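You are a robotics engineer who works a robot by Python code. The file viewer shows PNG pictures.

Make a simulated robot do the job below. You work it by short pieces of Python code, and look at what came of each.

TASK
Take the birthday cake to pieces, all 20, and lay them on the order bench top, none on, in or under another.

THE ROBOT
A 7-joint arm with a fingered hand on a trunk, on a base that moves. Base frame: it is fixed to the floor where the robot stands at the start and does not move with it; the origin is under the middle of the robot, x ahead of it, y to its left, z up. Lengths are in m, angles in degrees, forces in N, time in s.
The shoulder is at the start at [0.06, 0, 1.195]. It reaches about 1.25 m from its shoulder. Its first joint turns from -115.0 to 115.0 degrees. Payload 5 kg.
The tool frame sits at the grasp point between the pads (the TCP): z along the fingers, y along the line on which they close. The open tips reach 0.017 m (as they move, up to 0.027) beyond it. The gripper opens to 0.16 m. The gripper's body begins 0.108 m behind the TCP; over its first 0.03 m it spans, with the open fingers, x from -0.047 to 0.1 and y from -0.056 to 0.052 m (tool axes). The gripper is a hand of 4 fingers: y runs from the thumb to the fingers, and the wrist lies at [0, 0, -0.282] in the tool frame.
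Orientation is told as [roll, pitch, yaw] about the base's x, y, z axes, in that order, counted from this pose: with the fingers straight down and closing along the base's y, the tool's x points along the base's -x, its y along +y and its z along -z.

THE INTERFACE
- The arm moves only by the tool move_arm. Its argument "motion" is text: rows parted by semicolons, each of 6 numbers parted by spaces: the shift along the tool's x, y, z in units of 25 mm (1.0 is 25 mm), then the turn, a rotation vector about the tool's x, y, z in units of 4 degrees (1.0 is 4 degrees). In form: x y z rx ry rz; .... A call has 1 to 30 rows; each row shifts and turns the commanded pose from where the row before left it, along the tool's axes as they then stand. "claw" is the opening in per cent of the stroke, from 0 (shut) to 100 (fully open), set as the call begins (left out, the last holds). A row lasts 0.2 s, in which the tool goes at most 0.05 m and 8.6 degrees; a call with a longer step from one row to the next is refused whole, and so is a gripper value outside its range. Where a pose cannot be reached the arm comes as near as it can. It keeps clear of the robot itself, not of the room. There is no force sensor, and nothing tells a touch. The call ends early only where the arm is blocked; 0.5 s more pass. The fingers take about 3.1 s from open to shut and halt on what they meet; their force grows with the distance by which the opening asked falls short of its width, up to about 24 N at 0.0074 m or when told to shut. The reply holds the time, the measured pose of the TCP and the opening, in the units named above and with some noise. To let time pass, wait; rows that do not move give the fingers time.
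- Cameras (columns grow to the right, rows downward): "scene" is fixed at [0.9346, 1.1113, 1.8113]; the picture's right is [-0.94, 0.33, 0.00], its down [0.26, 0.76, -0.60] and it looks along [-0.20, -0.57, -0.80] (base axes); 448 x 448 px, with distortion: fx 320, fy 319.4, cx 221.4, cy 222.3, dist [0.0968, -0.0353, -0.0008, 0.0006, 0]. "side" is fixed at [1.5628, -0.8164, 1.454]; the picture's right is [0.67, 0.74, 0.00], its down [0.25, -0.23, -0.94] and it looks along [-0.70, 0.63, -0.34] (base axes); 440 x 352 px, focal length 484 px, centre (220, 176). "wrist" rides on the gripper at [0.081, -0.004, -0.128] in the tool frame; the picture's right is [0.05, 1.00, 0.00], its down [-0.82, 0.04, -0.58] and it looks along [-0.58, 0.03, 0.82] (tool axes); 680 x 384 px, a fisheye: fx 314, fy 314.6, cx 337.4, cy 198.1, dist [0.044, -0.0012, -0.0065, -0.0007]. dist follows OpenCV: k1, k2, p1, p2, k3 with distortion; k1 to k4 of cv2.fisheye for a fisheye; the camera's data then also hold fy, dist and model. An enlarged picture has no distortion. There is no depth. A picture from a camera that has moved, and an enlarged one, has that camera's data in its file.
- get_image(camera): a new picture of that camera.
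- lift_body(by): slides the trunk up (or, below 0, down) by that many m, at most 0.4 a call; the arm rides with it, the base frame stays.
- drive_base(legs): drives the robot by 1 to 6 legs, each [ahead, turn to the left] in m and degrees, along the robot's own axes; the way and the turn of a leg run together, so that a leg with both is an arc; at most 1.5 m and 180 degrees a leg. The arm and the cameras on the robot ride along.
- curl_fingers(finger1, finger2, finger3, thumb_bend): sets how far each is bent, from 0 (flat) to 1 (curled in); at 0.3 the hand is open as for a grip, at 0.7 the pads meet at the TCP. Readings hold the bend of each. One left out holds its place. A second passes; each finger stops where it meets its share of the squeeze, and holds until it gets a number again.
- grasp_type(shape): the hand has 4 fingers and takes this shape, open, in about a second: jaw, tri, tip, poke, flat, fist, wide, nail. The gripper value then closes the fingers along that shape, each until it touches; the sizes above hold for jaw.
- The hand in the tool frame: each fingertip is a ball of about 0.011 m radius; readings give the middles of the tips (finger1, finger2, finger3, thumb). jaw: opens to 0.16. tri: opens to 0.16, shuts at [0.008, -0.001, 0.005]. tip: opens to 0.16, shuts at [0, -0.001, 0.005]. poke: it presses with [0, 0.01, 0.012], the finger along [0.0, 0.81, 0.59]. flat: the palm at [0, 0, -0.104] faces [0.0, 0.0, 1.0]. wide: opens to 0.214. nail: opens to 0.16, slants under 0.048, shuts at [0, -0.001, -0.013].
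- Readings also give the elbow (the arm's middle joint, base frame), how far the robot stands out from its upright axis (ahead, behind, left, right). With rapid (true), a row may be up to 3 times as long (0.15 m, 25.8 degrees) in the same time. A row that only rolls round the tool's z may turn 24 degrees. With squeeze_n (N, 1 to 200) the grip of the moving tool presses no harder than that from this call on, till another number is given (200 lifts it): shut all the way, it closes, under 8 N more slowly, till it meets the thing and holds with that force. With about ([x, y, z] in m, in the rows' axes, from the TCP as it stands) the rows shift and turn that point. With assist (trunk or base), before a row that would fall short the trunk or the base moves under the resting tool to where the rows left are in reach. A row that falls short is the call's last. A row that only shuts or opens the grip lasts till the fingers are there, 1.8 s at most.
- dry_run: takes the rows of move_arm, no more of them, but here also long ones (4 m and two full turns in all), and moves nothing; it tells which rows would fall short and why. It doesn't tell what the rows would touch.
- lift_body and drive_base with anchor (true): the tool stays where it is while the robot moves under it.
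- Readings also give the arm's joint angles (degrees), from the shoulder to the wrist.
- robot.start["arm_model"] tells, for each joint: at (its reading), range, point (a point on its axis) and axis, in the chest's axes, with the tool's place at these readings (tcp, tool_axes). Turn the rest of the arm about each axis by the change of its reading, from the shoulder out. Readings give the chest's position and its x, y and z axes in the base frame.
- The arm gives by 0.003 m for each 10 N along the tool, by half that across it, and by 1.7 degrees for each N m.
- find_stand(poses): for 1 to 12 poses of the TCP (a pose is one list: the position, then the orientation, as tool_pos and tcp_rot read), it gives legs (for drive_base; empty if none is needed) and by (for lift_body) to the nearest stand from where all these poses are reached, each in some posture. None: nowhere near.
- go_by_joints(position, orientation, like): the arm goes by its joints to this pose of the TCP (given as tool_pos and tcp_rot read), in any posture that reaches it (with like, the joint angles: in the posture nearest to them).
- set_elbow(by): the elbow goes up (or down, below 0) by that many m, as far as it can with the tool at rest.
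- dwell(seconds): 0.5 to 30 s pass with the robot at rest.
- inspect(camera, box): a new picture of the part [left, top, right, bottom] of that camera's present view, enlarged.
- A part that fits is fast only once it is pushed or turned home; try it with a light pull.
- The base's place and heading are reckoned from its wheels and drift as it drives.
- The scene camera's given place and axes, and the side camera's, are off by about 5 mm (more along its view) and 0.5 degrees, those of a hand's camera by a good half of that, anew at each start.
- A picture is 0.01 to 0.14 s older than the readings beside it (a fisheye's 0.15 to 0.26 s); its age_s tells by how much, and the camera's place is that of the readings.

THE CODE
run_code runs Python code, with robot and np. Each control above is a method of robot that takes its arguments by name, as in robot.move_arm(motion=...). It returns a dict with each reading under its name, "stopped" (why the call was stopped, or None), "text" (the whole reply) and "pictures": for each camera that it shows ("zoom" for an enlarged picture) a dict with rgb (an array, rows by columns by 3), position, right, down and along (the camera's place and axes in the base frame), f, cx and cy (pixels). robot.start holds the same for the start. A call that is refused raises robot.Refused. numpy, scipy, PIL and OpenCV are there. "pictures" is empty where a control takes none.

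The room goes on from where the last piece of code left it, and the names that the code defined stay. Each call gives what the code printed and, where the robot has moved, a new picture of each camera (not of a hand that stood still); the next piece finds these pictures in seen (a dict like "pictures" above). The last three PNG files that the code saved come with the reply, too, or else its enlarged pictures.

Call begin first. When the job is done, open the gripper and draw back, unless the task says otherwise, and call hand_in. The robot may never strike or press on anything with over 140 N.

Request:
begin()

```text
The code runs in /workdir/runs/start0.
time: 0.0
tool_pos: [0.6792, -0.2833, 1.1394]
tcp_rot: [0.0, -0.1, 0.0]
opening: 0.1599
shape: jaw
bend: [0.3, 0.3, 0.3, 0.3]
fingertips: [[0.0298, 0.0908, 0.0069], [-0.0003, 0.09, 0.0074], [-0.0299, 0.0895, 0.007], [-0.0005, -0.0916, 0.0038]]
joint angles: [26.6, 26.9, 2.6, 94.1, -1.3, 59.0, -113.6]
elbow: [0.2987, -0.1133, 1.6233]
trunk travel left (down, up): [-0.55, 0.44]
robot x, y, heading: [-0.0026, 0.0001, -0.2]
stands out: [0.744, 0.31, 0.35, 0.392]
chest position: [-0.0004, -0.0005, 1.194]
chest axes: [[1.0, 0.0, -0.0001], [0.0, 1.0, 0.0], [0.0001, 0.0, 1.0]]
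at 0 s; pictures: scene, wrist, side
```

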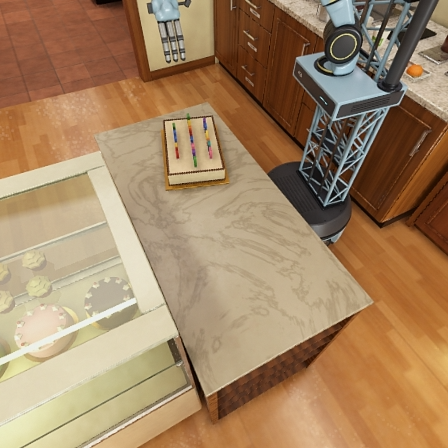

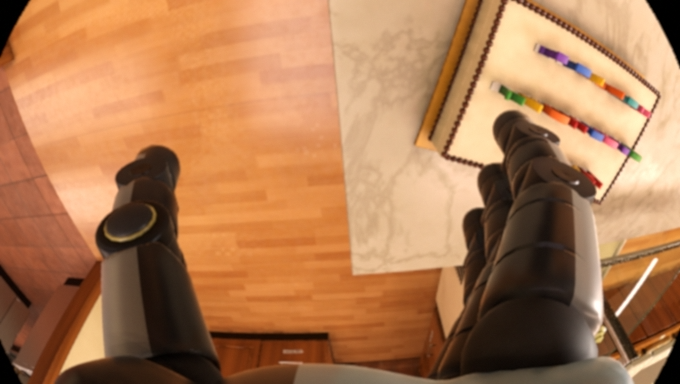

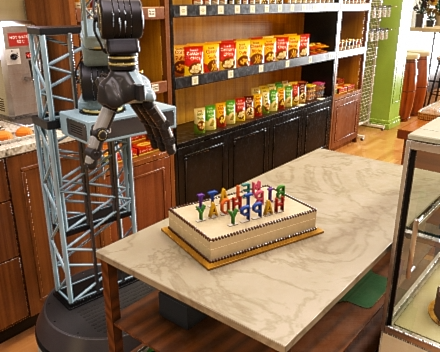

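```python
import numpy as np, cv2
from PIL import Image
print(robot.start.keys())
print(robot.start['arm_model'])
for k,v in robot.start['pictures'].items():
    print(k,{a:b for a,b in v.items() if a!='rgb'})
r=robot.inspect(camera='side',box=[155,165,335,280]); z1=r['pictures']['zoom']; print(r['text'])
r=robot.inspect(camera='scene',box=[150,100,245,195]); z2=r['pictures']['zoom']
r=robot.inspect(camera='wrist',box=[400,0,680,220]); z3=r['pictures']['zoom']
print({a:b for a,b in z1.items() if a!='rgb'}, z1['rgb'].shape)
```

```text
dict_keys(['stopped', 'text', 'time', 'tool_pos', 'tcp_rot', 'opening', 'shape', 'bend', 'fingertips', 'joint angles', 'elbow', 'trunk travel left (down, up)', 'robot x, y, heading', 'stands out', 'chest position', 'chest axes', 'pictures', 'arm_model'])
{'at': [26.58, 26.92, 2.64, 94.08, -1.32, 58.99, -113.55], 'range': [[-112.0, 112.0], [-18.0, 155.0], [-147.0, 147.0], [2.0, 147.0], [-164.0, 164.0], [-115.0, 115.0], [-172.0, 172.0]], 'point': [[0.0599, 0.0, -0.0999], [0.0599, 0.0, 0.0001], [0.1205, -0.0303, 0.1336], [0.2973, -0.1165, 0.4257], [0.4332, -0.1767, 0.3869], [0.6796, -0.2839, 0.2256], [0.6797, -0.2839, 0.1556]], 'axis': [[0.0001, 0.0, -1.0], [0.4474, 0.8943, 0.0], [0.4048, -0.2025, 0.8917], [0.4102, 0.9117, 0.0208], [0.7863, -0.342, -0.5145], [0.3995, 0.9167, 0.0011], [0.0011, 0.0007, -1.0]], 'slides': [False, False, False, False, False, False, False], 'tcp': [0.6799, -0.2837, -0.0561], 'tool_axes': [[-1.0, -0.0001, -0.0011], [-0.0001, 1.0, 0.0007], [0.0011, 0.0007, -1.0]]}
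scene {'position': array([0.9346, 1.1113, 1.8113]), 'right': array([-0.9446,  0.3283,  0.    ]), 'down': array([ 0.2624,  0.7551, -0.6008]), 'along': array([-0.1973, -0.5675, -0.7994]), 'f': 320.0, 'cx': 221.4, 'cy': 222.3, 'fy': 319.4, 'dist': array([ 0.0968, -0.0353, -0.0008,  0.0006,  0.    ]), 'model': 'radial', 'age_s': 0.114}
wrist {'position': array([ 0.5988, -0.2862,  1.266 ]), 'right': array([-5.120e-02,  9.987e-01,  8.000e-04]), 'down': array([0.8146, 0.0412, 0.5786]), 'along': array([ 0.5778,  0.0303, -0.8156]), 'f': 314.0, 'cx': 337.4, 'cy': 198.1, 'fy': 314.6, 'dist': array([ 0.044 , -0.0012, -0.0065, -0.0007]), 'model': 'fisheye', 'age_s': 0.224}
side {'position': array([ 1.5628, -0.8164,  1.454 ]), 'right': array([0.6731, 0.7396, 0.    ]), 'down': array([ 0.2505, -0.228 , -0.9409]), 'along': array([-0.6959,  0.6333, -0.3387]), 'f': 483.6, 'cx': 220.0, 'cy': 176.0, 'age_s': 0.073}
2.44 times; it has an f, cx and cy of its own
{'position': array([ 1.5628, -0.8164,  1.454 ]), 'right': array([0.6731, 0.7396, 0.    ]), 'down': array([ 0.2505, -0.228 , -0.9409]), 'along': array([-0.6959,  0.6333, -0.3387]), 'f': 1182.0, 'cx': 158.9, 'cy': 62.3, 'age_s': 0.073} (352, 440, 3)
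at 0 s; pictures: 002_zoom.png, 003_zoom.png, 004_zoom.png
```

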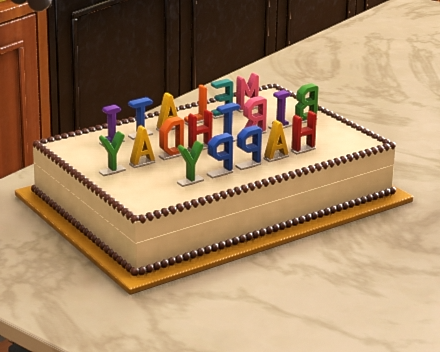

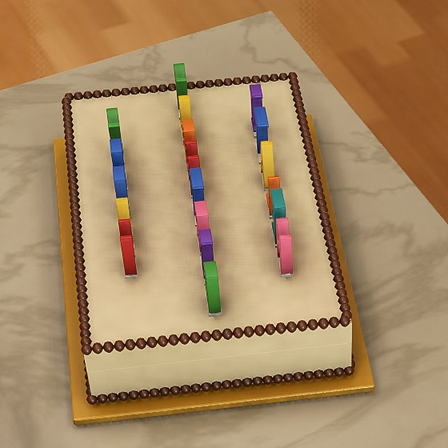

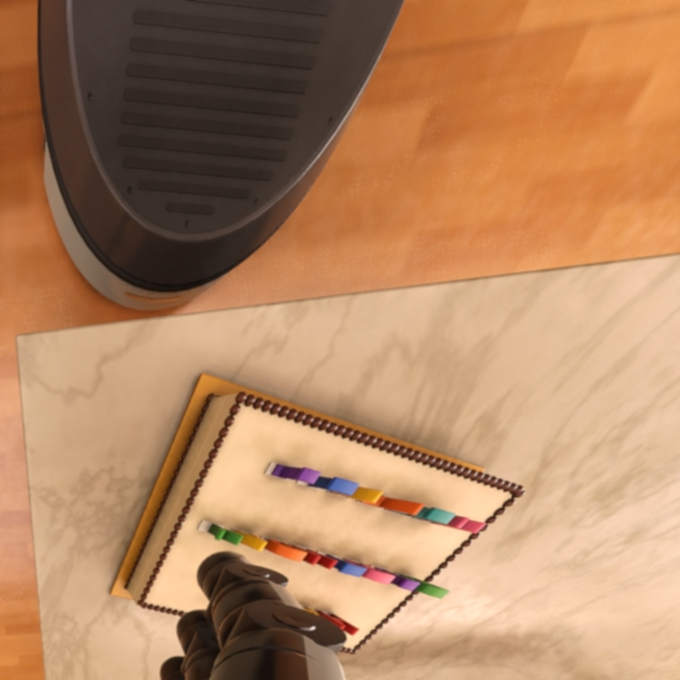

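```python
r=robot.inspect(camera='side',box=[190,178,250,230]); z1=r['pictures']['zoom']
r=robot.inspect(camera='side',box=[235,178,295,230]); z2=r['pictures']['zoom']
r=robot.inspect(camera='side',box=[160,205,240,275]); z3=r['pictures']['zoom']
```

```text
at 0 s; pictures: 005_zoom.png, 006_zoom.png, 007_zoom.png
```

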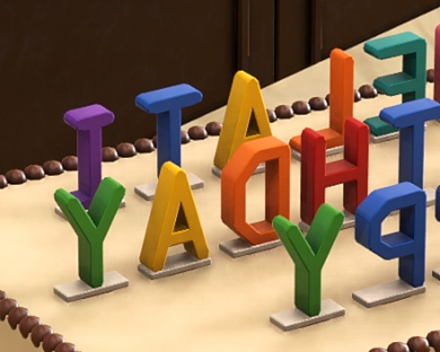

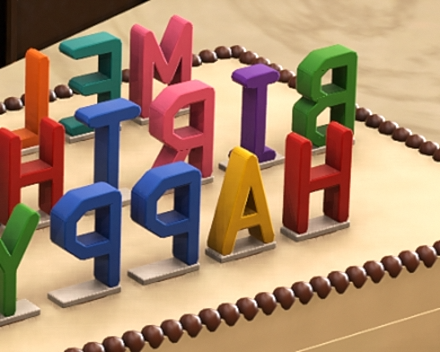

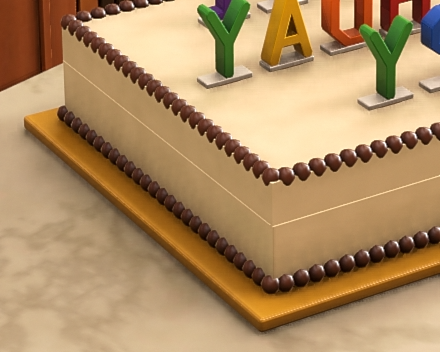

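```python
from scipy.spatial.transform import Rotation as Rot
from scipy.optimize import least_squares
def camR(c): return np.array([c['right'],c['down'],c['along']])
def proj(c,P):
    P=np.atleast_2d(np.array(P,float)); X=(P-c['position'])@camR(c).T
    fy=c.get('fy',c['f']); m=c.get('model')
    if m=='fisheye':
        r=np.hypot(X[:,0],X[:,1]); th=np.arctan2(r,X[:,2]); k=c['dist']
        td=th*(1+k[0]*th**2+k[1]*th**4+k[2]*th**6+k[3]*th**8)
        x=X[:,0]/np.maximum(r,1e-12)*td; y=X[:,1]/np.maximum(r,1e-12)*td
    else:
        x=X[:,0]/X[:,2]; y=X[:,1]/X[:,2]
        if m=='radial':
            k1,k2,p1,p2,k3=c['dist']; r2=x*x+y*y; s=1+k1*r2+k2*r2**2+k3*r2**3
            x,y=x*s+2*p1*x*y+p2*(r2+2*x*x), y*s+p1*(r2+2*y*y)+2*p2*x*y
    return np.c_[c['f']*x+c['cx'],fy*y+c['cy']]
def ray(c,uv):
    fy=c.get('fy',c['f']); m=c.get('model')
    x=(uv[0]-c['cx'])/c['f']; y=(uv[1]-c['cy'])/fy
    if m=='fisheye':
        td=np.hypot(x,y); k=c['dist']; th=td
        for i in range(20): th=td/(1+k[0]*th**2+k[1]*th**4+k[2]*th**6+k[3]*th**8)
        d=np.array([x/max(td,1e-12)*np.sin(th),y/max(td,1e-12)*np.sin(th),np.cos(th)])
    else:
        if m=='radial':
            p=cv2.undistortPoints(np.array([[[x,y]]],float),np.eye(3),np.array(c['dist']))[0,0]; x,y=p
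        d=np.array([x,y,1.]); d/=np.linalg.norm(d)
    d=camR(c).T@d
    return np.array(c['position']),d/np.linalg.norm(d)
def tri(obs):
    A=np.zeros((3,3));b=np.zeros(3); rs=[ray(c,uv) for c,uv in obs]
    for o,d in rs:
        M=np.eye(3)-np.outer(d,d);A+=M;b+=M@o
    P=np.linalg.solve(A,b)
    return P,[round(float(np.linalg.norm(np.cross(P-o,d))),4) for o,d in rs]
def onz(c,uv,z):
    o,d=ray(c,uv); return o+d*(z-o[2])/d[2]
np.set_printoptions(precision=4,suppress=True,linewidth=160)
S=robot.inspect(camera='side',box=[155,165,335,280])['pictures']['zoom']
C=robot.inspect(camera='scene',box=[150,100,245,195])['pictures']['zoom']
W=robot.inspect(camera='wrist',box=[400,0,680,220])['pictures']['zoom']
# board corners
print('board -y,-x',tri([(S,(14,192)),(W,(203,374))]))
print('board -y,+x',tri([(S,(131,290)),(W,(111,594)),(C,(54,141))]))
print('board +y,+x',tri([(S,(413,197)),(C,(73,421))]))
print('cake top -y,-x',tri([(S,(34,144)),(W,(240,397)),(C,(294,76))]))
print('cake top -y,+x',tri([(S,(135,219)),(W,(143,604)),(C,(66,97))]))
print('cake top +y,+x',tri([(S,(391,146)),(W,(350,652)),(C,(86,349))]))
print('cake top +y,-x',tri([(S,(277,86)),(W,(520,490)),(C,(346,320))]))
sc=robot.start['pictures']['scene']; sd=robot.start['pictures']['side']; wr=robot.start['pictures']['wrist']
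print('bench corner',tri([(sd,(97,251)),(W,(17,335)),(C,(271,11))]))
print('bench corner',tri([(sd,(320,148)),(sc,(373,302))]))
print('bench corner',tri([(sd,(281,347)),(sc,(95,134)),(wr,(353,275))]))
Image.fromarray(np.zeros((8,8,3),np.uint8)).save('dummy.png')
```

```text
board -y,-x (array([ 0.5416, -0.1138,  0.8529]), [0.0012, 0.0012])
board -y,+x (array([ 0.7917, -0.1608,  0.8581]), [0.008, 0.0037, 0.0069])
board +y,+x (array([0.8602, 0.2089, 0.858 ]), [0.0031, 0.0031])
cake top -y,-x (array([ 0.5618, -0.1022,  0.9205]), [0.0061, 0.0028, 0.0076])
cake top -y,+x (array([ 0.7744, -0.1377,  0.9212]), [0.0069, 0.0039, 0.0066])
cake top +y,+x (array([0.8365, 0.1895, 0.9164]), [0.005, 0.0035, 0.0037])
cake top +y,-x (array([0.6232, 0.2311, 0.9172]), [0.0075, 0.0057, 0.0057])
bench corner (array([ 0.5221, -0.3064,  0.855 ]), [0.009, 0.0011, 0.0099])
bench corner (array([0.3549, 0.8759, 0.8518]), [0.0013, 0.0013])
bench corner (array([ 1.0846, -0.2332,  0.8506]), [0.0069, 0.0081, 0.0047])
at 0 s; pictures: dummy.png
```

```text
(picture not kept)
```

```python
import os
os.remove('dummy.png')
R0=np.diag([-1.,1,-1])
def Rrpy(rpy): return Rot.from_euler('xyz',rpy,degrees=True).as_matrix()@R0
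def rpyR(R): return Rot.from_matrix(R@R0).as_euler('xyz',degrees=True)
st={'r':robot.start}
def upd(r):
    if 'tool_pos' in r: st['r']=r
    if r.get('stopped'): print('STOPPED',r['stopped'])
    return r
def pose(): r=st['r']; return np.array(r['tool_pos'],float),Rrpy(r['tcp_rot'])
def mkrows(p,R,wps):
    # wps: list of (p,R,step_m,step_deg)
    rows=[]
    for (p1,R1,sm,sdg) in wps:
        p1=np.array(p1,float)
        rv=Rot.from_matrix(R.T@R1).as_rotvec()
        n=int(max(1,np.ceil(np.linalg.norm(p1-p)/sm-1e-6),np.ceil(np.degrees(np.linalg.norm(rv))/sdg-1e-6)))
        dp=(p1-p)/n; dR=Rot.from_rotvec(rv/n).as_matrix()
        for i in range(n):
            rows.append(np.r_[R.T@dp/0.025,np.degrees(rv/n)/4]); R=R@dR
        p=p1;R=R1
    return rows
def fmt(rows): return '; '.join(' '.join('%.4f'%x for x in r) for r in rows)
def run(rows,**kw):
    r=None
    for i in range(0,len(rows),30):
        r=upd(robot.move_arm(motion=fmt(rows[i:i+30]),**kw))
        if r.get('stopped'): break
    return r
def go(p1,R1=None,sm=0.04,sdg=8,**kw):
    p,R=pose()
    if R1 is None: R1=R
    return run(mkrows(p,R,[(p1,R1,sm,sdg)]),**kw)
def grip(c,n=1,**kw): return run([np.zeros(6)]*n,claw=c,**kw)
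def show(r=None):
    r=r or st['r']
    print('t',r['time'],'pos',r['tool_pos'],'rot',r['tcp_rot'],'open',r['opening'],'j',r['joint angles'],'\n   tips',r['fingertips'],'bend',r['bend'])
r=go([0.69,-0.1,1.14],Rrpy([0,0,-100.6])); print(r['text'])
r=upd(robot.grasp_type(shape='tip')); show()
for c in [40,25,15,0]:
    r=grip(c,3); show()
r=upd(robot.grasp_type(shape='nail')); show()
for c in [40,25,15,0]:
    r=grip(c,3); show()
r=upd(robot.grasp_type(shape='tip')); r=grip(20,3); show()
```

```text
time: 3.1
tool_pos: [0.6921, -0.1017, 1.14]
tcp_rot: [0.0, -0.1, -100.6]
opening: 0.1599
shape: jaw
bend: [0.3, 0.3, 0.3, 0.3]
fingertips: [[0.0305, 0.0904, 0.0062], [-0.0003, 0.09, 0.0074], [-0.0298, 0.0904, 0.007], [-0.0005, -0.0916, 0.0038]]
joint angles: [-2.1, 23.0, -14.3, 101.0, 6.6, 56.8, -4.1]
elbow: [0.296, -0.0016, 1.6372]
joints allow a turn about the tool's z of: [220.0, -220.0]
trunk travel left (down, up): [-0.55, 0.44]
robot x, y, heading: [-0.0026, 0.0001, -0.2]
stands out: [0.799, 0.31, 0.35, 0.35]
chest position: [-0.0004, -0.0006, 1.194]
chest axes: [[1.0, 0.0, -0.0001], [0.0, 1.0, 0.0001], [0.0001, -0.0001, 1.0]]
t 4.0 pos [0.692, -0.1018, 1.1399] rot [-0.1, 0.1, -100.4] open 0.1599 j [-2.0, 23.0, -14.3, 101.0, 6.7, 56.8, -4.3] 
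   tips [[0.0304, 0.1236, -0.0136], [-0.0003, 0.09, 0.0074], [-0.0299, 0.1239, -0.0138], [0.0006, -0.0929, 0.004]] bend [0.01, 0.3, 0.01, 0.25]
t 7.0 pos [0.692, -0.1018, 1.1399] rot [-0.1, 0.1, -100.4] open 0.064 j [-2.0, 23.0, -14.3, 101.0, 6.7, 56.8, -4.4] 
   tips [[0.0302, 0.1249, -0.0149], [0.0, 0.0422, 0.0058], [-0.0303, 0.1249, -0.0146], [-0.0003, -0.0451, 0.004]] bend [0.01, 0.54, 0.01, 0.54]
t 8.8 pos [0.692, -0.1018, 1.1399] rot [-0.1, 0.1, -100.4] open 0.0389 j [-2.0, 23.0, -14.3, 101.0, 6.7, 56.8, -4.4] 
   tips [[0.0301, 0.1233, -0.0135], [-0.0005, 0.0303, 0.0059], [-0.0297, 0.1166, -0.0082], [-0.0008, -0.0318, 0.0032]] bend [0.02, 0.6, 0.07, 0.6]
t 10.6 pos [0.692, -0.1018, 1.1399] rot [-0.1, 0.1, -100.4] open 0.0237 j [-2.0, 23.0, -14.3, 101.0, 6.7, 56.8, -4.4] 
   tips [[0.0299, 0.1238, -0.0151], [-0.0001, 0.0214, 0.0063], [-0.0303, 0.1157, -0.0081], [0.0, -0.0238, 0.0038]] bend [0.02, 0.64, 0.08, 0.64]
t 12.7 pos [0.692, -0.1019, 1.1399] rot [-0.1, 0.1, -100.4] open 0.0 j [-2.0, 23.0, -14.3, 101.0, 6.7, 56.8, -4.4] 
   tips [[0.0298, 0.1129, -0.0061], [0.0, 0.0061, 0.0064], [-0.0295, 0.1136, -0.005], [-0.0005, -0.01, 0.003]] bend [0.12, 0.71, 0.12, 0.71]
t 13.6 pos [0.692, -0.1018, 1.1399] rot [-0.1, 0.1, -100.4] open 0.1597 j [-2.0, 23.0, -14.3, 101.0, 6.7, 56.8, -4.4] 
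   tips [[0.03, 0.1241, -0.0145], [-0.0003, 0.0842, 0.0088], [-0.03, 0.1242, -0.0149], [-0.0004, -0.0854, 0.0085]] bend [0.02, 0.33, 0.01, 0.31]
t 16.4 pos [0.692, -0.1018, 1.1399] rot [-0.1, 0.1, -100.4] open 0.0633 j [-2.0, 23.0, -14.3, 101.0, 6.7, 56.8, -4.4] 
   tips [[0.0299, 0.1246, -0.0143], [-0.0003, 0.0422, 0.0003], [-0.0295, 0.1236, -0.0147], [-0.0001, -0.044, -0.0009]] bend [0.02, 0.55, 0.03, 0.47]
t 18.4 pos [0.692, -0.1019, 1.1399] rot [-0.1, 0.1, -100.4] open 0.0388 j [-2.0, 23.0, -14.3, 101.0, 6.7, 56.8, -4.4] 
   tips [[0.0297, 0.1255, -0.015], [-0.0003, 0.0302, -0.012], [-0.0301, 0.1252, -0.0139], [0.0004, -0.0331, -0.0145]] bend [0.01, 0.65, 0.01, 0.5]
t 19.9 pos [0.692, -0.1018, 1.1399] rot [-0.1, 0.1, -100.4] open 0.0236 j [-2.0, 23.0, -14.3, 101.0, 6.7, 56.8, -4.4] 
   tips [[0.0297, 0.1255, -0.015], [-0.0002, 0.0222, -0.0115], [-0.0301, 0.1252, -0.0139], [-0.001, -0.0244, -0.0144]] bend [0.01, 0.7, 0.02, 0.54]
t 21.9 pos [0.692, -0.1018, 1.1399] rot [-0.1, 0.1, -100.4] open 0.0 j [-2.0, 23.0, -14.3, 101.0, 6.7, 56.8, -4.4] 
   tips [[0.0302, 0.106, -0.0005], [-0.0005, 0.0056, -0.013], [-0.0302, 0.1137, -0.0066], [-0.0002, -0.0111, -0.0152]] bend [0.16, 0.76, 0.11, 0.86]
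t 26.2 pos [0.692, -0.1018, 1.1399] rot [-0.1, 0.1, -100.4] open 0.0313 j [-2.0, 23.0, -14.3, 101.0, 6.7, 56.8, -4.4] 
   tips [[0.0307, 0.1229, -0.0119], [0.0002, 0.0268, 0.0061], [-0.0299, 0.1251, -0.015], [0.0003, -0.0286, 0.0036]] bend [0.03, 0.62, 0.01, 0.62]
at 26 s; pictures: scene, wrist, side
```

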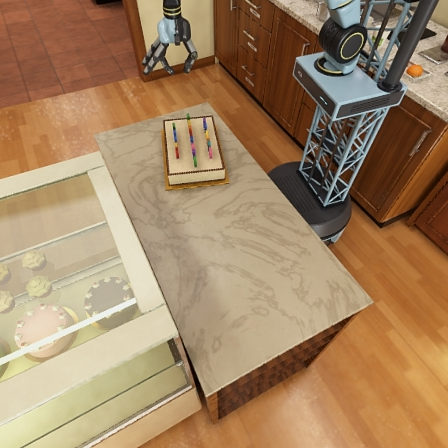

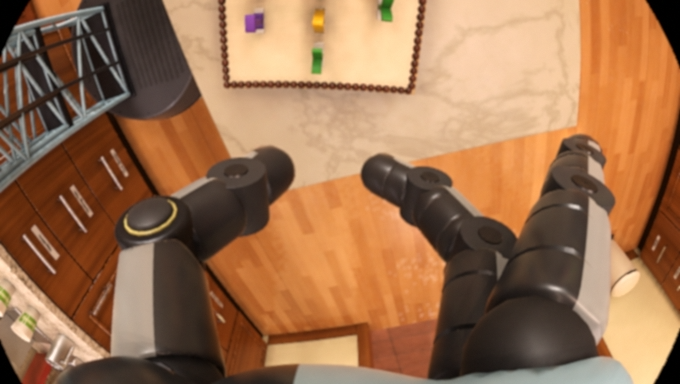

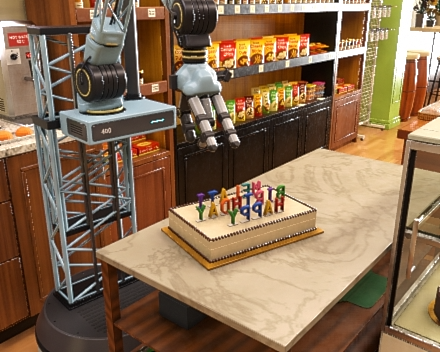

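```python
def zoom(cam,box): return robot.inspect(camera=cam,box=[int(round(b)) for b in box])['pictures']['zoom']
def save(name,*ims,scale=1):
    ims=[i['rgb'] if isinstance(i,dict) else i for i in ims]
    h=max(i.shape[0] for i in ims)
    im=np.hstack([np.pad(i,((0,h-i.shape[0]),(0,0),(0,0))) for i in ims])
    if scale!=1: im=cv2.resize(im,None,fx=scale,fy=scale,interpolation=cv2.INTER_CUBIC)
    Image.fromarray(im.astype(np.uint8)).save(name)
a=zoom('scene',[130,0,215,85]); b=zoom('side',[150,50,270,170])
save('hand.png',a,b)
ang=np.radians(-10.6); N=np.array([np.cos(ang),np.sin(ang),0]); U=np.array([-np.sin(ang),np.cos(ang),0]); Z=np.array([0,0,1.])
cc=np.array([0.699,0.045,0])
def Rh(tilt=0,yaw=-100.6,roll=0):
    # tilt about tool y, roll about tool x
    return Rrpy([0,0,yaw])@Rot.from_rotvec([0,np.radians(tilt),0]).as_matrix()@Rot.from_rotvec([np.radians(roll),0,0]).as_matrix()
grip(100,1)
go(cc+U*0.0+Z*1.06,Rh(0)); robot.dwell(seconds=0.5); show()
V1=robot.get_image(camera='wrist')['pictures']['wrist']
V1z=zoom('wrist',[210,0,470,260])
save('v1.png',V1z)
```

```text
t 30.1 pos [0.6989, 0.0442, 1.0577] rot [-0.1, -0.4, -101.0] open 0.1596 j [-12.8, 28.2, -11.2, 104.2, 6.7, 48.5, 9.5] 
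   tips [[0.0307, 0.1229, -0.0119], [0.0006, 0.0902, 0.0065], [-0.0299, 0.1251, -0.015], [0.0001, -0.0923, 0.0044]] bend [0.03, 0.3, 0.01, 0.3]
at 31 s; pictures: scene, wrist, side, hand.png, v1.png
```

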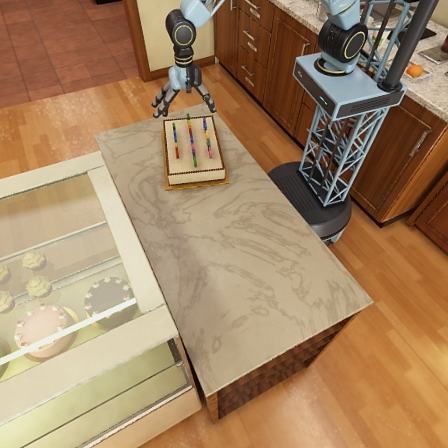

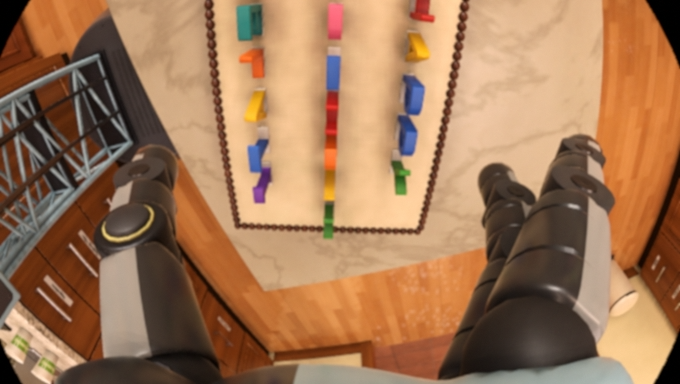

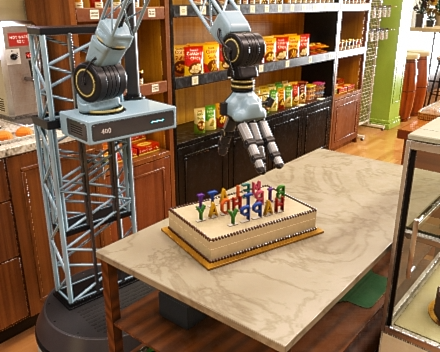

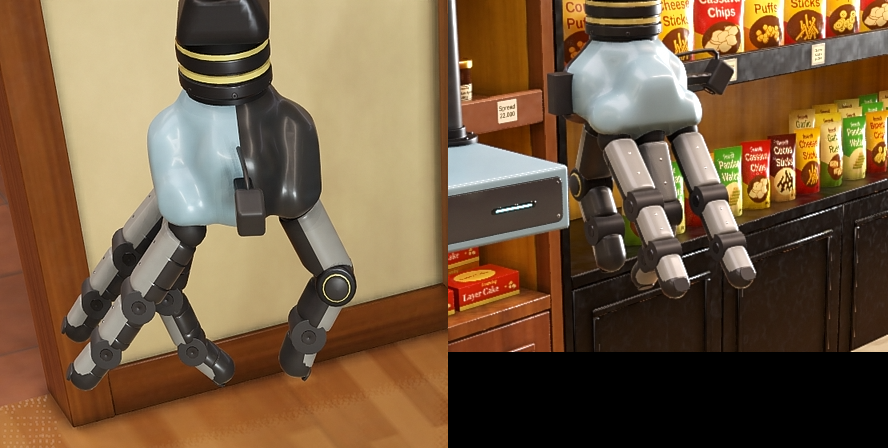

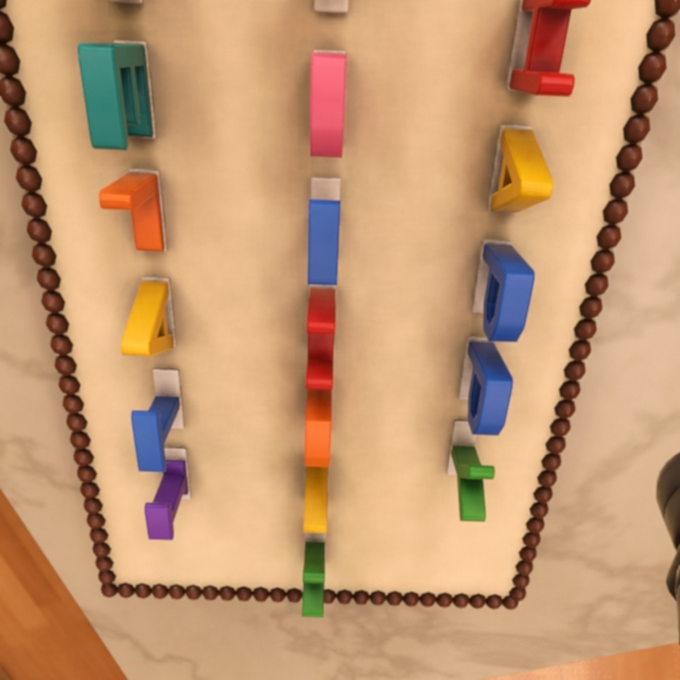

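```python
views={'V1':V1z}
go(cc+U*0.10+Z*1.06,Rh(0)); robot.dwell(seconds=0.5); show()
views['V2']=zoom('wrist',[210,0,470,260])
go(cc+N*(-0.04)+Z*1.06,Rh(0,yaw=-10.6)); upd(robot.dwell(seconds=0.5)); show()
views['V3']=zoom('wrist',[180,0,500,260])
save('v2.png',views['V2']); save('v3.png',views['V3'])
```

```text
t 31.6 pos [0.718, 0.1442, 1.0617] rot [-0.1, 0.2, -100.6] open 0.1596 j [-20.3, 30.8, -10.7, 99.0, 7.4, 50.9, 17.0] 
   tips [[0.0307, 0.1229, -0.0119], [0.0006, 0.0902, 0.0065], [-0.0299, 0.1251, -0.015], [0.0001, -0.0923, 0.0044]] bend [0.03, 0.3, 0.01, 0.3]
t 35.5 pos [0.66, 0.0547, 1.0591] rot [0.1, -0.2, -10.5] open 0.1596 j [2.6, 24.0, 9.6, 110.7, -5.4, 45.5, -69.6] 
   tips [[0.0307, 0.1229, -0.0119], [0.0006, 0.0902, 0.0065], [-0.0299, 0.1251, -0.015], [0.0001, -0.0923, 0.0044]] bend [0.03, 0.3, 0.01, 0.3]
at 35 s; pictures: scene, wrist, side, v2.png, v3.png
```

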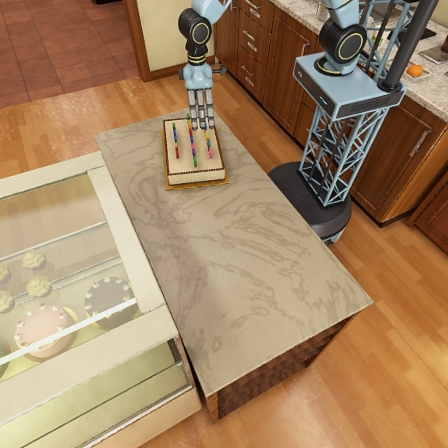

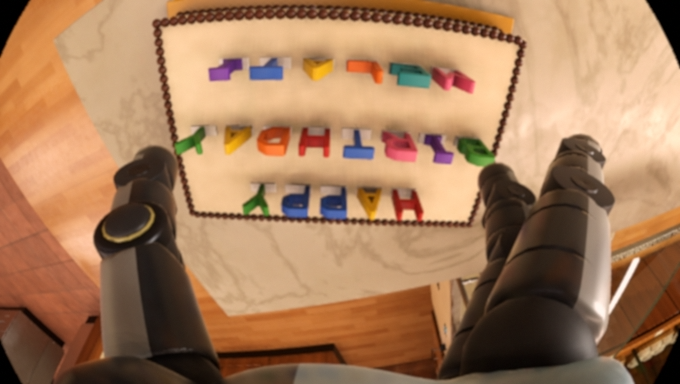

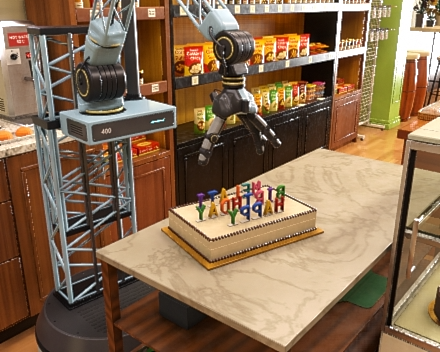

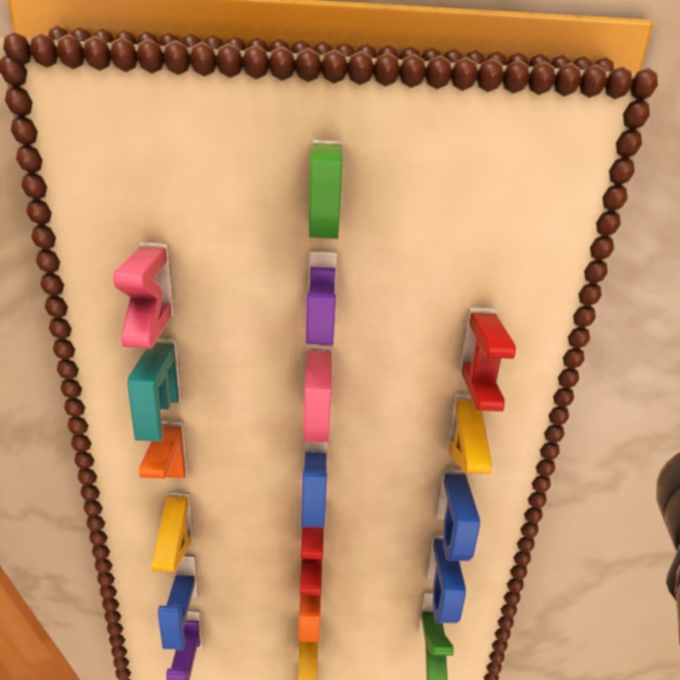

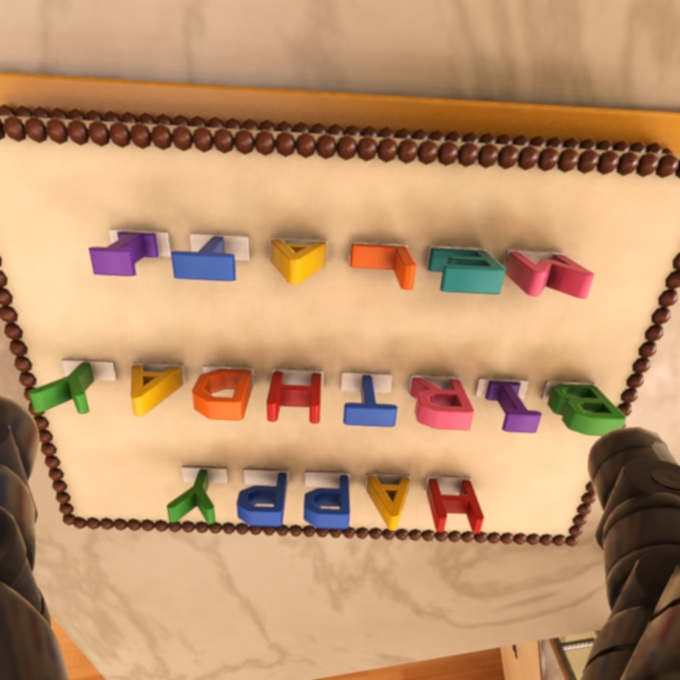

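```python
def sync(n=3):
    ps=[];Rs=[]
    for i in range(n):
        r=upd(robot.dwell(seconds=0.5)); ps.append(r['tool_pos']); Rs.append(Rrpy(r['tcp_rot']))
    st['p']=np.mean(ps,0); st['R']=Rot.from_matrix(np.array(Rs)).mean().as_matrix()
    return np.array(ps),[rpyR(x) for x in Rs]
print(sync(4))
def path(wps,**kw):
    rows=mkrows(st['p'],st['R'],wps)
    r=run(rows,**kw)
    st['p']=np.array(wps[-1][0],float); st['R']=wps[-1][1]
    e=np.array(r['tool_pos'])-st['p']; er=np.degrees(np.linalg.norm(Rot.from_matrix(st['R'].T@Rrpy(r['tcp_rot'])).as_rotvec()))
    if r.get('stopped') or np.linalg.norm(e)>0.006 or er>2:
        print('DEVIATION',e,er,r['text']); 
        if r.get('stopped'): sync(1); raise RuntimeError('stopped')
    return r
def go(p1,R1=None,sm=0.04,sdg=8,**kw):
    return path([(p1,st['R'] if R1 is None else R1,sm,sdg)],**kw)
go(cc+N*(-0.13)+Z*1.01,Rh(0,yaw=-10.6)); upd(robot.dwell(seconds=0.5)); show()
views['V4']=zoom('wrist',[190,40,490,300])
save('v4.png',views['V4'],scale=1.5)
```

```text
(array([[0.6601, 0.0548, 1.059 ],
       [0.66  , 0.0548, 1.059 ],
       [0.6601, 0.0548, 1.059 ],
       [0.66  , 0.0548, 1.059 ]]), [array([  0.1,  -0.2, -10.5]), array([  0.1,  -0.2, -10.5]), array([  0.1,  -0.2, -10.5]), array([  0.1,  -0.2, -10.5])])
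t 39.1 pos [0.5684, 0.0678, 1.0092] rot [0.0, -0.2, -10.6] open 0.1596 j [1.0, 20.6, 9.9, 125.1, -6.1, 34.4, -66.2] 
   tips [[0.0307, 0.1229, -0.0119], [0.0006, 0.0902, 0.0065], [-0.0299, 0.1251, -0.015], [0.0001, -0.0923, 0.0044]] bend [0.03, 0.3, 0.01, 0.3]
at 39 s; pictures: scene, wrist, side, v4.png
```

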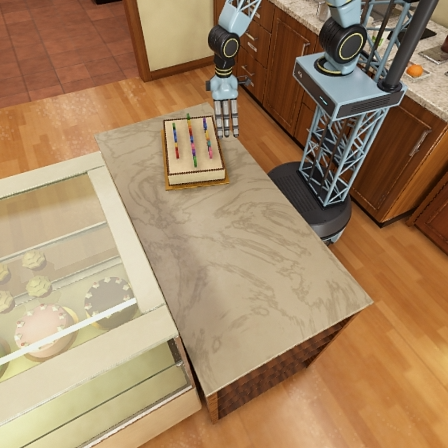

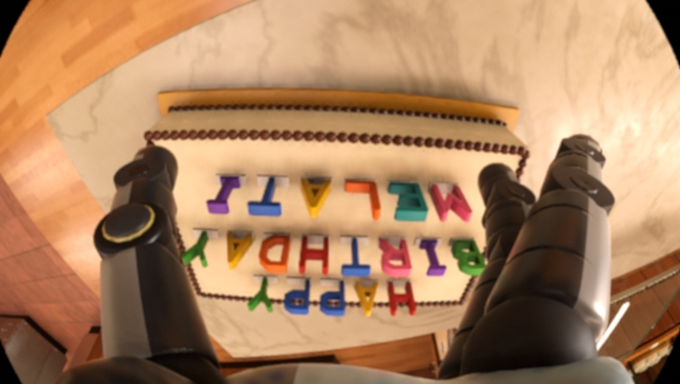

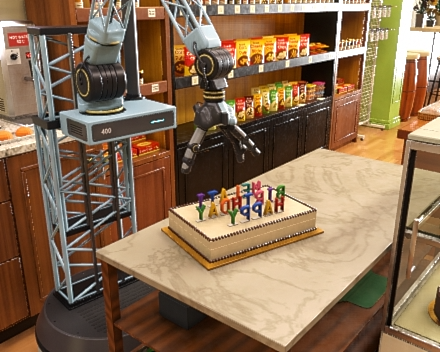

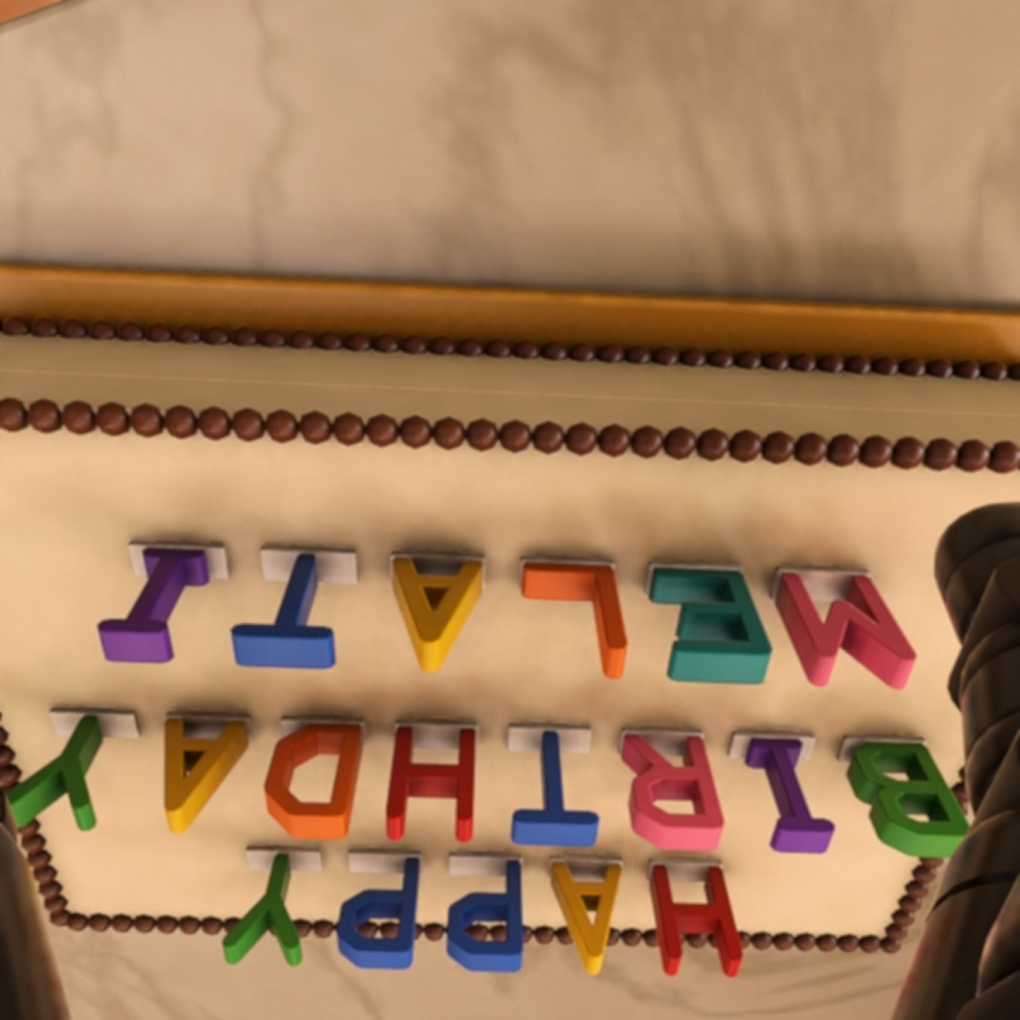

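```python
obs={
'c--':{'V1':(107,590)},
'c-+':{'V1':(513,602),'V3':(68,520),'V4':(60,917)},
'c++':{'V2':(646,82),'V3':(574,540),'V4':(890,944)},
'Tm':{'V1':(147.5,442),'V2':(171,627),'V3':(204,269),'V4':(284,653)},
'Im':{'V1':(159,521),'V3':(113,265),'V4':(137,647)},
'Tb':{'V1':(323,242),'V2':(314,498),'V3':(370,417),'V4':(555,835)},
'Ib':{'V2':(320,320),'V3':(520,422),'V4':(803,840)},
'E':{'V1':(103,96),'V2':(145,407),'V3':(471,280),'V4':(717,667)},
'TmP':{'V1':(153,370),'V3':(249,236),'V4':(356,551)},
'TbP':{'V1':(311,179),'V3':(391,374),'V4':(590,729)},
'YhP':{'V1':(453,421),'V3':(227,468),'V4':(321,850)},
'BP':{'V2':(313,141),'V4':(924,738),'V3':(600,383)},
}
obs.pop('c--')
for k in obs:
    if 'V4' in obs[k]: obs[k]['V4']=((obs[k]['V4'][0]+.5)/1.5-.5,(obs[k]['V4'][1]+.5)/1.5-.5)
vp={'V1':([0.6989,0.0442,1.0577],[-0.1,-0.4,-101.0]),'V2':([0.718,0.1442,1.0617],[-0.1,0.2,-100.6]),'V3':([0.66,0.0547,1.0591],[0.1,-0.2,-10.5]),'V4':([0.5684,0.0678,1.0092],[0,-0.2,-10.6])}
for k,v in views.items():
    R=Rrpy(vp[k][1]); print(k,v['position'],R.T@(v['position']-vp[k][0]),v['f'],v['cx'],v['cy'])
def corr(c,Rt,x):
    c=dict(c); c['position']=c['position']+Rt@x[:3]
    D=Rt@Rot.from_rotvec(x[3:6]).as_matrix()@Rt.T
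    for a in ('right','down','along'): c[a]=D@c[a]
    return c
for k,o in obs.items(): print(k,tri([(views[v],uv) for v,uv in o.items()]))
names=list(obs)
P0=np.array([tri([(views[v],uv) for v,uv in obs[k].items()])[0] for k in names])
def res(x):
    out=[]
    cs={v:corr(views[v],Rrpy(vp[v][1]),x[:6]) for v in views}
    for i,k in enumerate(names):
        for v,uv in obs[k].items(): out+=list((proj(cs[v],x[6+3*i:9+3*i])[0]-uv)/2)
    return np.r_[out,x[:3]/0.003,x[3:6]/np.radians(0.3)]
s=least_squares(res,np.r_[np.zeros(6),P0.ravel()],x_scale=0.001)
print(s.x[:3],np.degrees(s.x[3:6]),np.sqrt(np.mean(s.fun[:-6]**2))*2)
PP=dict(zip(names,s.x[6:].reshape(-1,3)))
for k,p in PP.items(): print(k,p,(p-cc)@N,(p-cc)@U)
camx=s.x[:6].copy()
```

```text
V1 [0.7126 0.1251 1.1862] [ 0.0811 -0.0022 -0.1291] 681.9 332.2 527.5
V2 [0.7299 0.2249 1.1886] [ 0.082  -0.0034 -0.1266] 681.9 332.2 527.5
V3 [0.5793 0.0667 1.1879] [ 0.0811 -0.0027 -0.1291] 535.6 333.1 492.7
V4 [0.4869 0.0787 1.1386] [ 0.0817 -0.0043 -0.1297] 610.0 332.9 409.3
c-+ (array([ 0.7756, -0.1367,  0.9073]), [0.0019, 0.0013, 0.0013])
c++ (array([0.8373, 0.1993, 0.9084]), [0.0031, 0.0015, 0.0024])
Tm (array([0.624 , 0.0076, 0.9498]), [0.0019, 0.0033, 0.0027, 0.0031])
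Im (array([ 0.6177, -0.0301,  0.951 ]), [0.0026, 0.002, 0.0021])
Tb (array([0.7029, 0.0708, 0.9495]), [0.0023, 0.0036, 0.0026, 0.0033])
Ib (array([0.7169, 0.1448, 0.9488]), [0.0036, 0.0019, 0.0018])
E (array([0.6446, 0.1198, 0.9482]), [0.0024, 0.0034, 0.0024, 0.0034])
TmP (array([0.621 , 0.0211, 0.9099]), [0.0018, 0.0017, 0.0019])
TbP (array([0.6996, 0.0838, 0.9102]), [0.0024, 0.0014, 0.0018])
YhP (array([ 0.7471, -0.0208,  0.9104]), [0.0019, 0.0017, 0.0016])
BP (array([0.7205, 0.1978, 0.9089]), [0.0022, 0.0026, 0.002])
[ 0.0018  0.0041 -0.0002] [ 0.3608 -0.0704 -0.4119] 1.208511306468943
c-+ [ 0.7796 -0.1353  0.9057] 0.11243432998085545 -0.16239966372427242
c++ [0.8382 0.2035 0.9067] 0.10764950573234167 0.18138340769753308
Tm [0.6261 0.0083 0.948 ] -0.06491213621150153 -0.04946650540273209
Im [ 0.6196 -0.0295  0.9484] -0.0643067442356021 -0.08784910506176173
Tb [0.7051 0.073  0.9477] 0.0008497234221344878 0.028691650640243465
Ib [0.718  0.1482 0.9473] -0.0003369776881009847 0.10490848031271865
E [0.6456 0.122  0.9463] -0.06666595789149124 0.06582748721675703
TmP [0.6223 0.0224 0.9069] -0.07124857483444016 -0.03629027924705783
TbP [0.7012 0.0865 0.9072] -0.005448634144920346 0.041231864223806966
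YhP [ 0.7501 -0.0187  0.9082] 0.06191804676992881 -0.05321114833411426
BP [0.721  0.2007 0.9068] -0.007012699224072812 0.15712537503326637
at 39 s; pictures: none, as the robot has not moved
```

```python
ang=np.radians(-9.8); N=np.array([np.cos(ang),np.sin(ang),0]); U=np.array([-np.sin(ang),np.cos(ang),0]); YAW=-99.8
pitch=0.0383
# origin: least squares from top points
ideal={'Tm':(-1,-1.5),'Im':(-1,-2.5),'Tb':(0,.5),'Ib':(0,2.5),'E':(-1,1.5)}
rs=0.066
O=np.mean([PP[k]-N*rs*a-U*pitch*b for k,(a,b) in ideal.items()],0); print(O,[PP[k]-N*rs*a-U*pitch*b-O for k,(a,b) in ideal.items()])
ZT=O[2]; O[2]=0
L={}
for word,a,tag in (('HAPPY',1,'h'),('BIRTHDAY',0,'b'),('MELATI',-1,'m')):
    for i,ch in enumerate(word): L[f'{tag}{i}{ch}']=O+N*rs*a+U*pitch*((len(word)-1)/2-i)
def Rh(tilt=0,yaw=None,roll=0):
    return Rrpy([0,0,YAW if yaw is None else yaw])@Rot.from_rotvec([0,np.radians(tilt),0]).as_matrix()@Rot.from_rotvec([np.radians(roll),0,0]).as_matrix()
def poly(im,c,P,col=(0,255,255),closed=True,s=1):
    uv=proj(c,P); uv=(uv+.5)*s-.5
    cv2.polylines(im,[np.round(uv*16).astype(np.int32)],closed,col,1,cv2.LINE_AA,4)
def rect(p,z,hw=0.015,ht=0.005): return [p+Z*z+U*a*hw+N*b*ht for a,b in ((1,1),(1,-1),(-1,-1),(-1,1))]
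ims=[]
for v in ('V1','V3','V4'):
    c=corr(views[v],Rrpy(vp[v][1]),camx); im=c['rgb'].copy()
    for k,p in L.items():
        poly(im,c,rect(p,0.907,0.0155,0.006)); poly(im,c,rect(p,ZT),(255,255,255))
    ims.append(im)
save('ov.png',*ims[:2]); save('ov2.png',ims[2],scale=1.5)
def wz(box): 
    return corr(zoom('wrist',box),Rrpy(st['r']['tcp_rot']),camx)
def ball(im,c,P,r=0.011,col=(0,255,0)):
    d=P-c['position']; d/=np.linalg.norm(d); a=np.cross(d,[1,0.1,0]); a/=np.linalg.norm(a); b=np.cross(d,a)
    t=np.linspace(0,2*np.pi,40); poly(im,c,P+r*(np.outer(np.cos(t),a)+np.outer(np.sin(t),b)),col)
def tipsW():
    p,R=pose(); return p+np.array(st['r']['fingertips'])@R.T
go(st['p']+Z*0.04)
go(L['h0H']+Z*1.0,Rh(),claw=15); grip(15,3); upd(robot.dwell(seconds=0.5)); show(); print(st['p'])
c=wz([240,80,420,260]); im=c['rgb'].copy()
for t in tipsW()[[1,3]]: ball(im,c,t)
for k,p in L.items():
    poly(im,c,rect(p,0.907,0.0155,0.006)); poly(im,c,rect(p,ZT),(255,255,255))
save('w.png',im)
```

```text
[0.7012 0.0539 0.9475] [array([-0.0003, -0.0002,  0.0005]), array([-0.0003, -0.0003,  0.0008]), array([0.0006, 0.0003, 0.0002]), array([ 0.0004, -0.0001, -0.0003]), array([-0.0004,  0.0002, -0.0012])]
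t 44.0 pos [0.7783, 0.1186, 1.002] rot [-0.1, 0.2, -99.5] open 0.0247 j [-17.1, 40.0, -11.2, 91.4, 9.6, 49.5, 11.8] 
   tips [[0.0296, 0.1247, -0.0151], [0.0, 0.0218, 0.0061], [-0.0301, 0.124, -0.0143], [-0.0001, -0.0247, 0.004]] bend [0.01, 0.65, 0.01, 0.64]
[0.7793 0.1181 1.    ]
at 44 s; pictures: scene, wrist, side, ov.png, ov2.png, w.png
```

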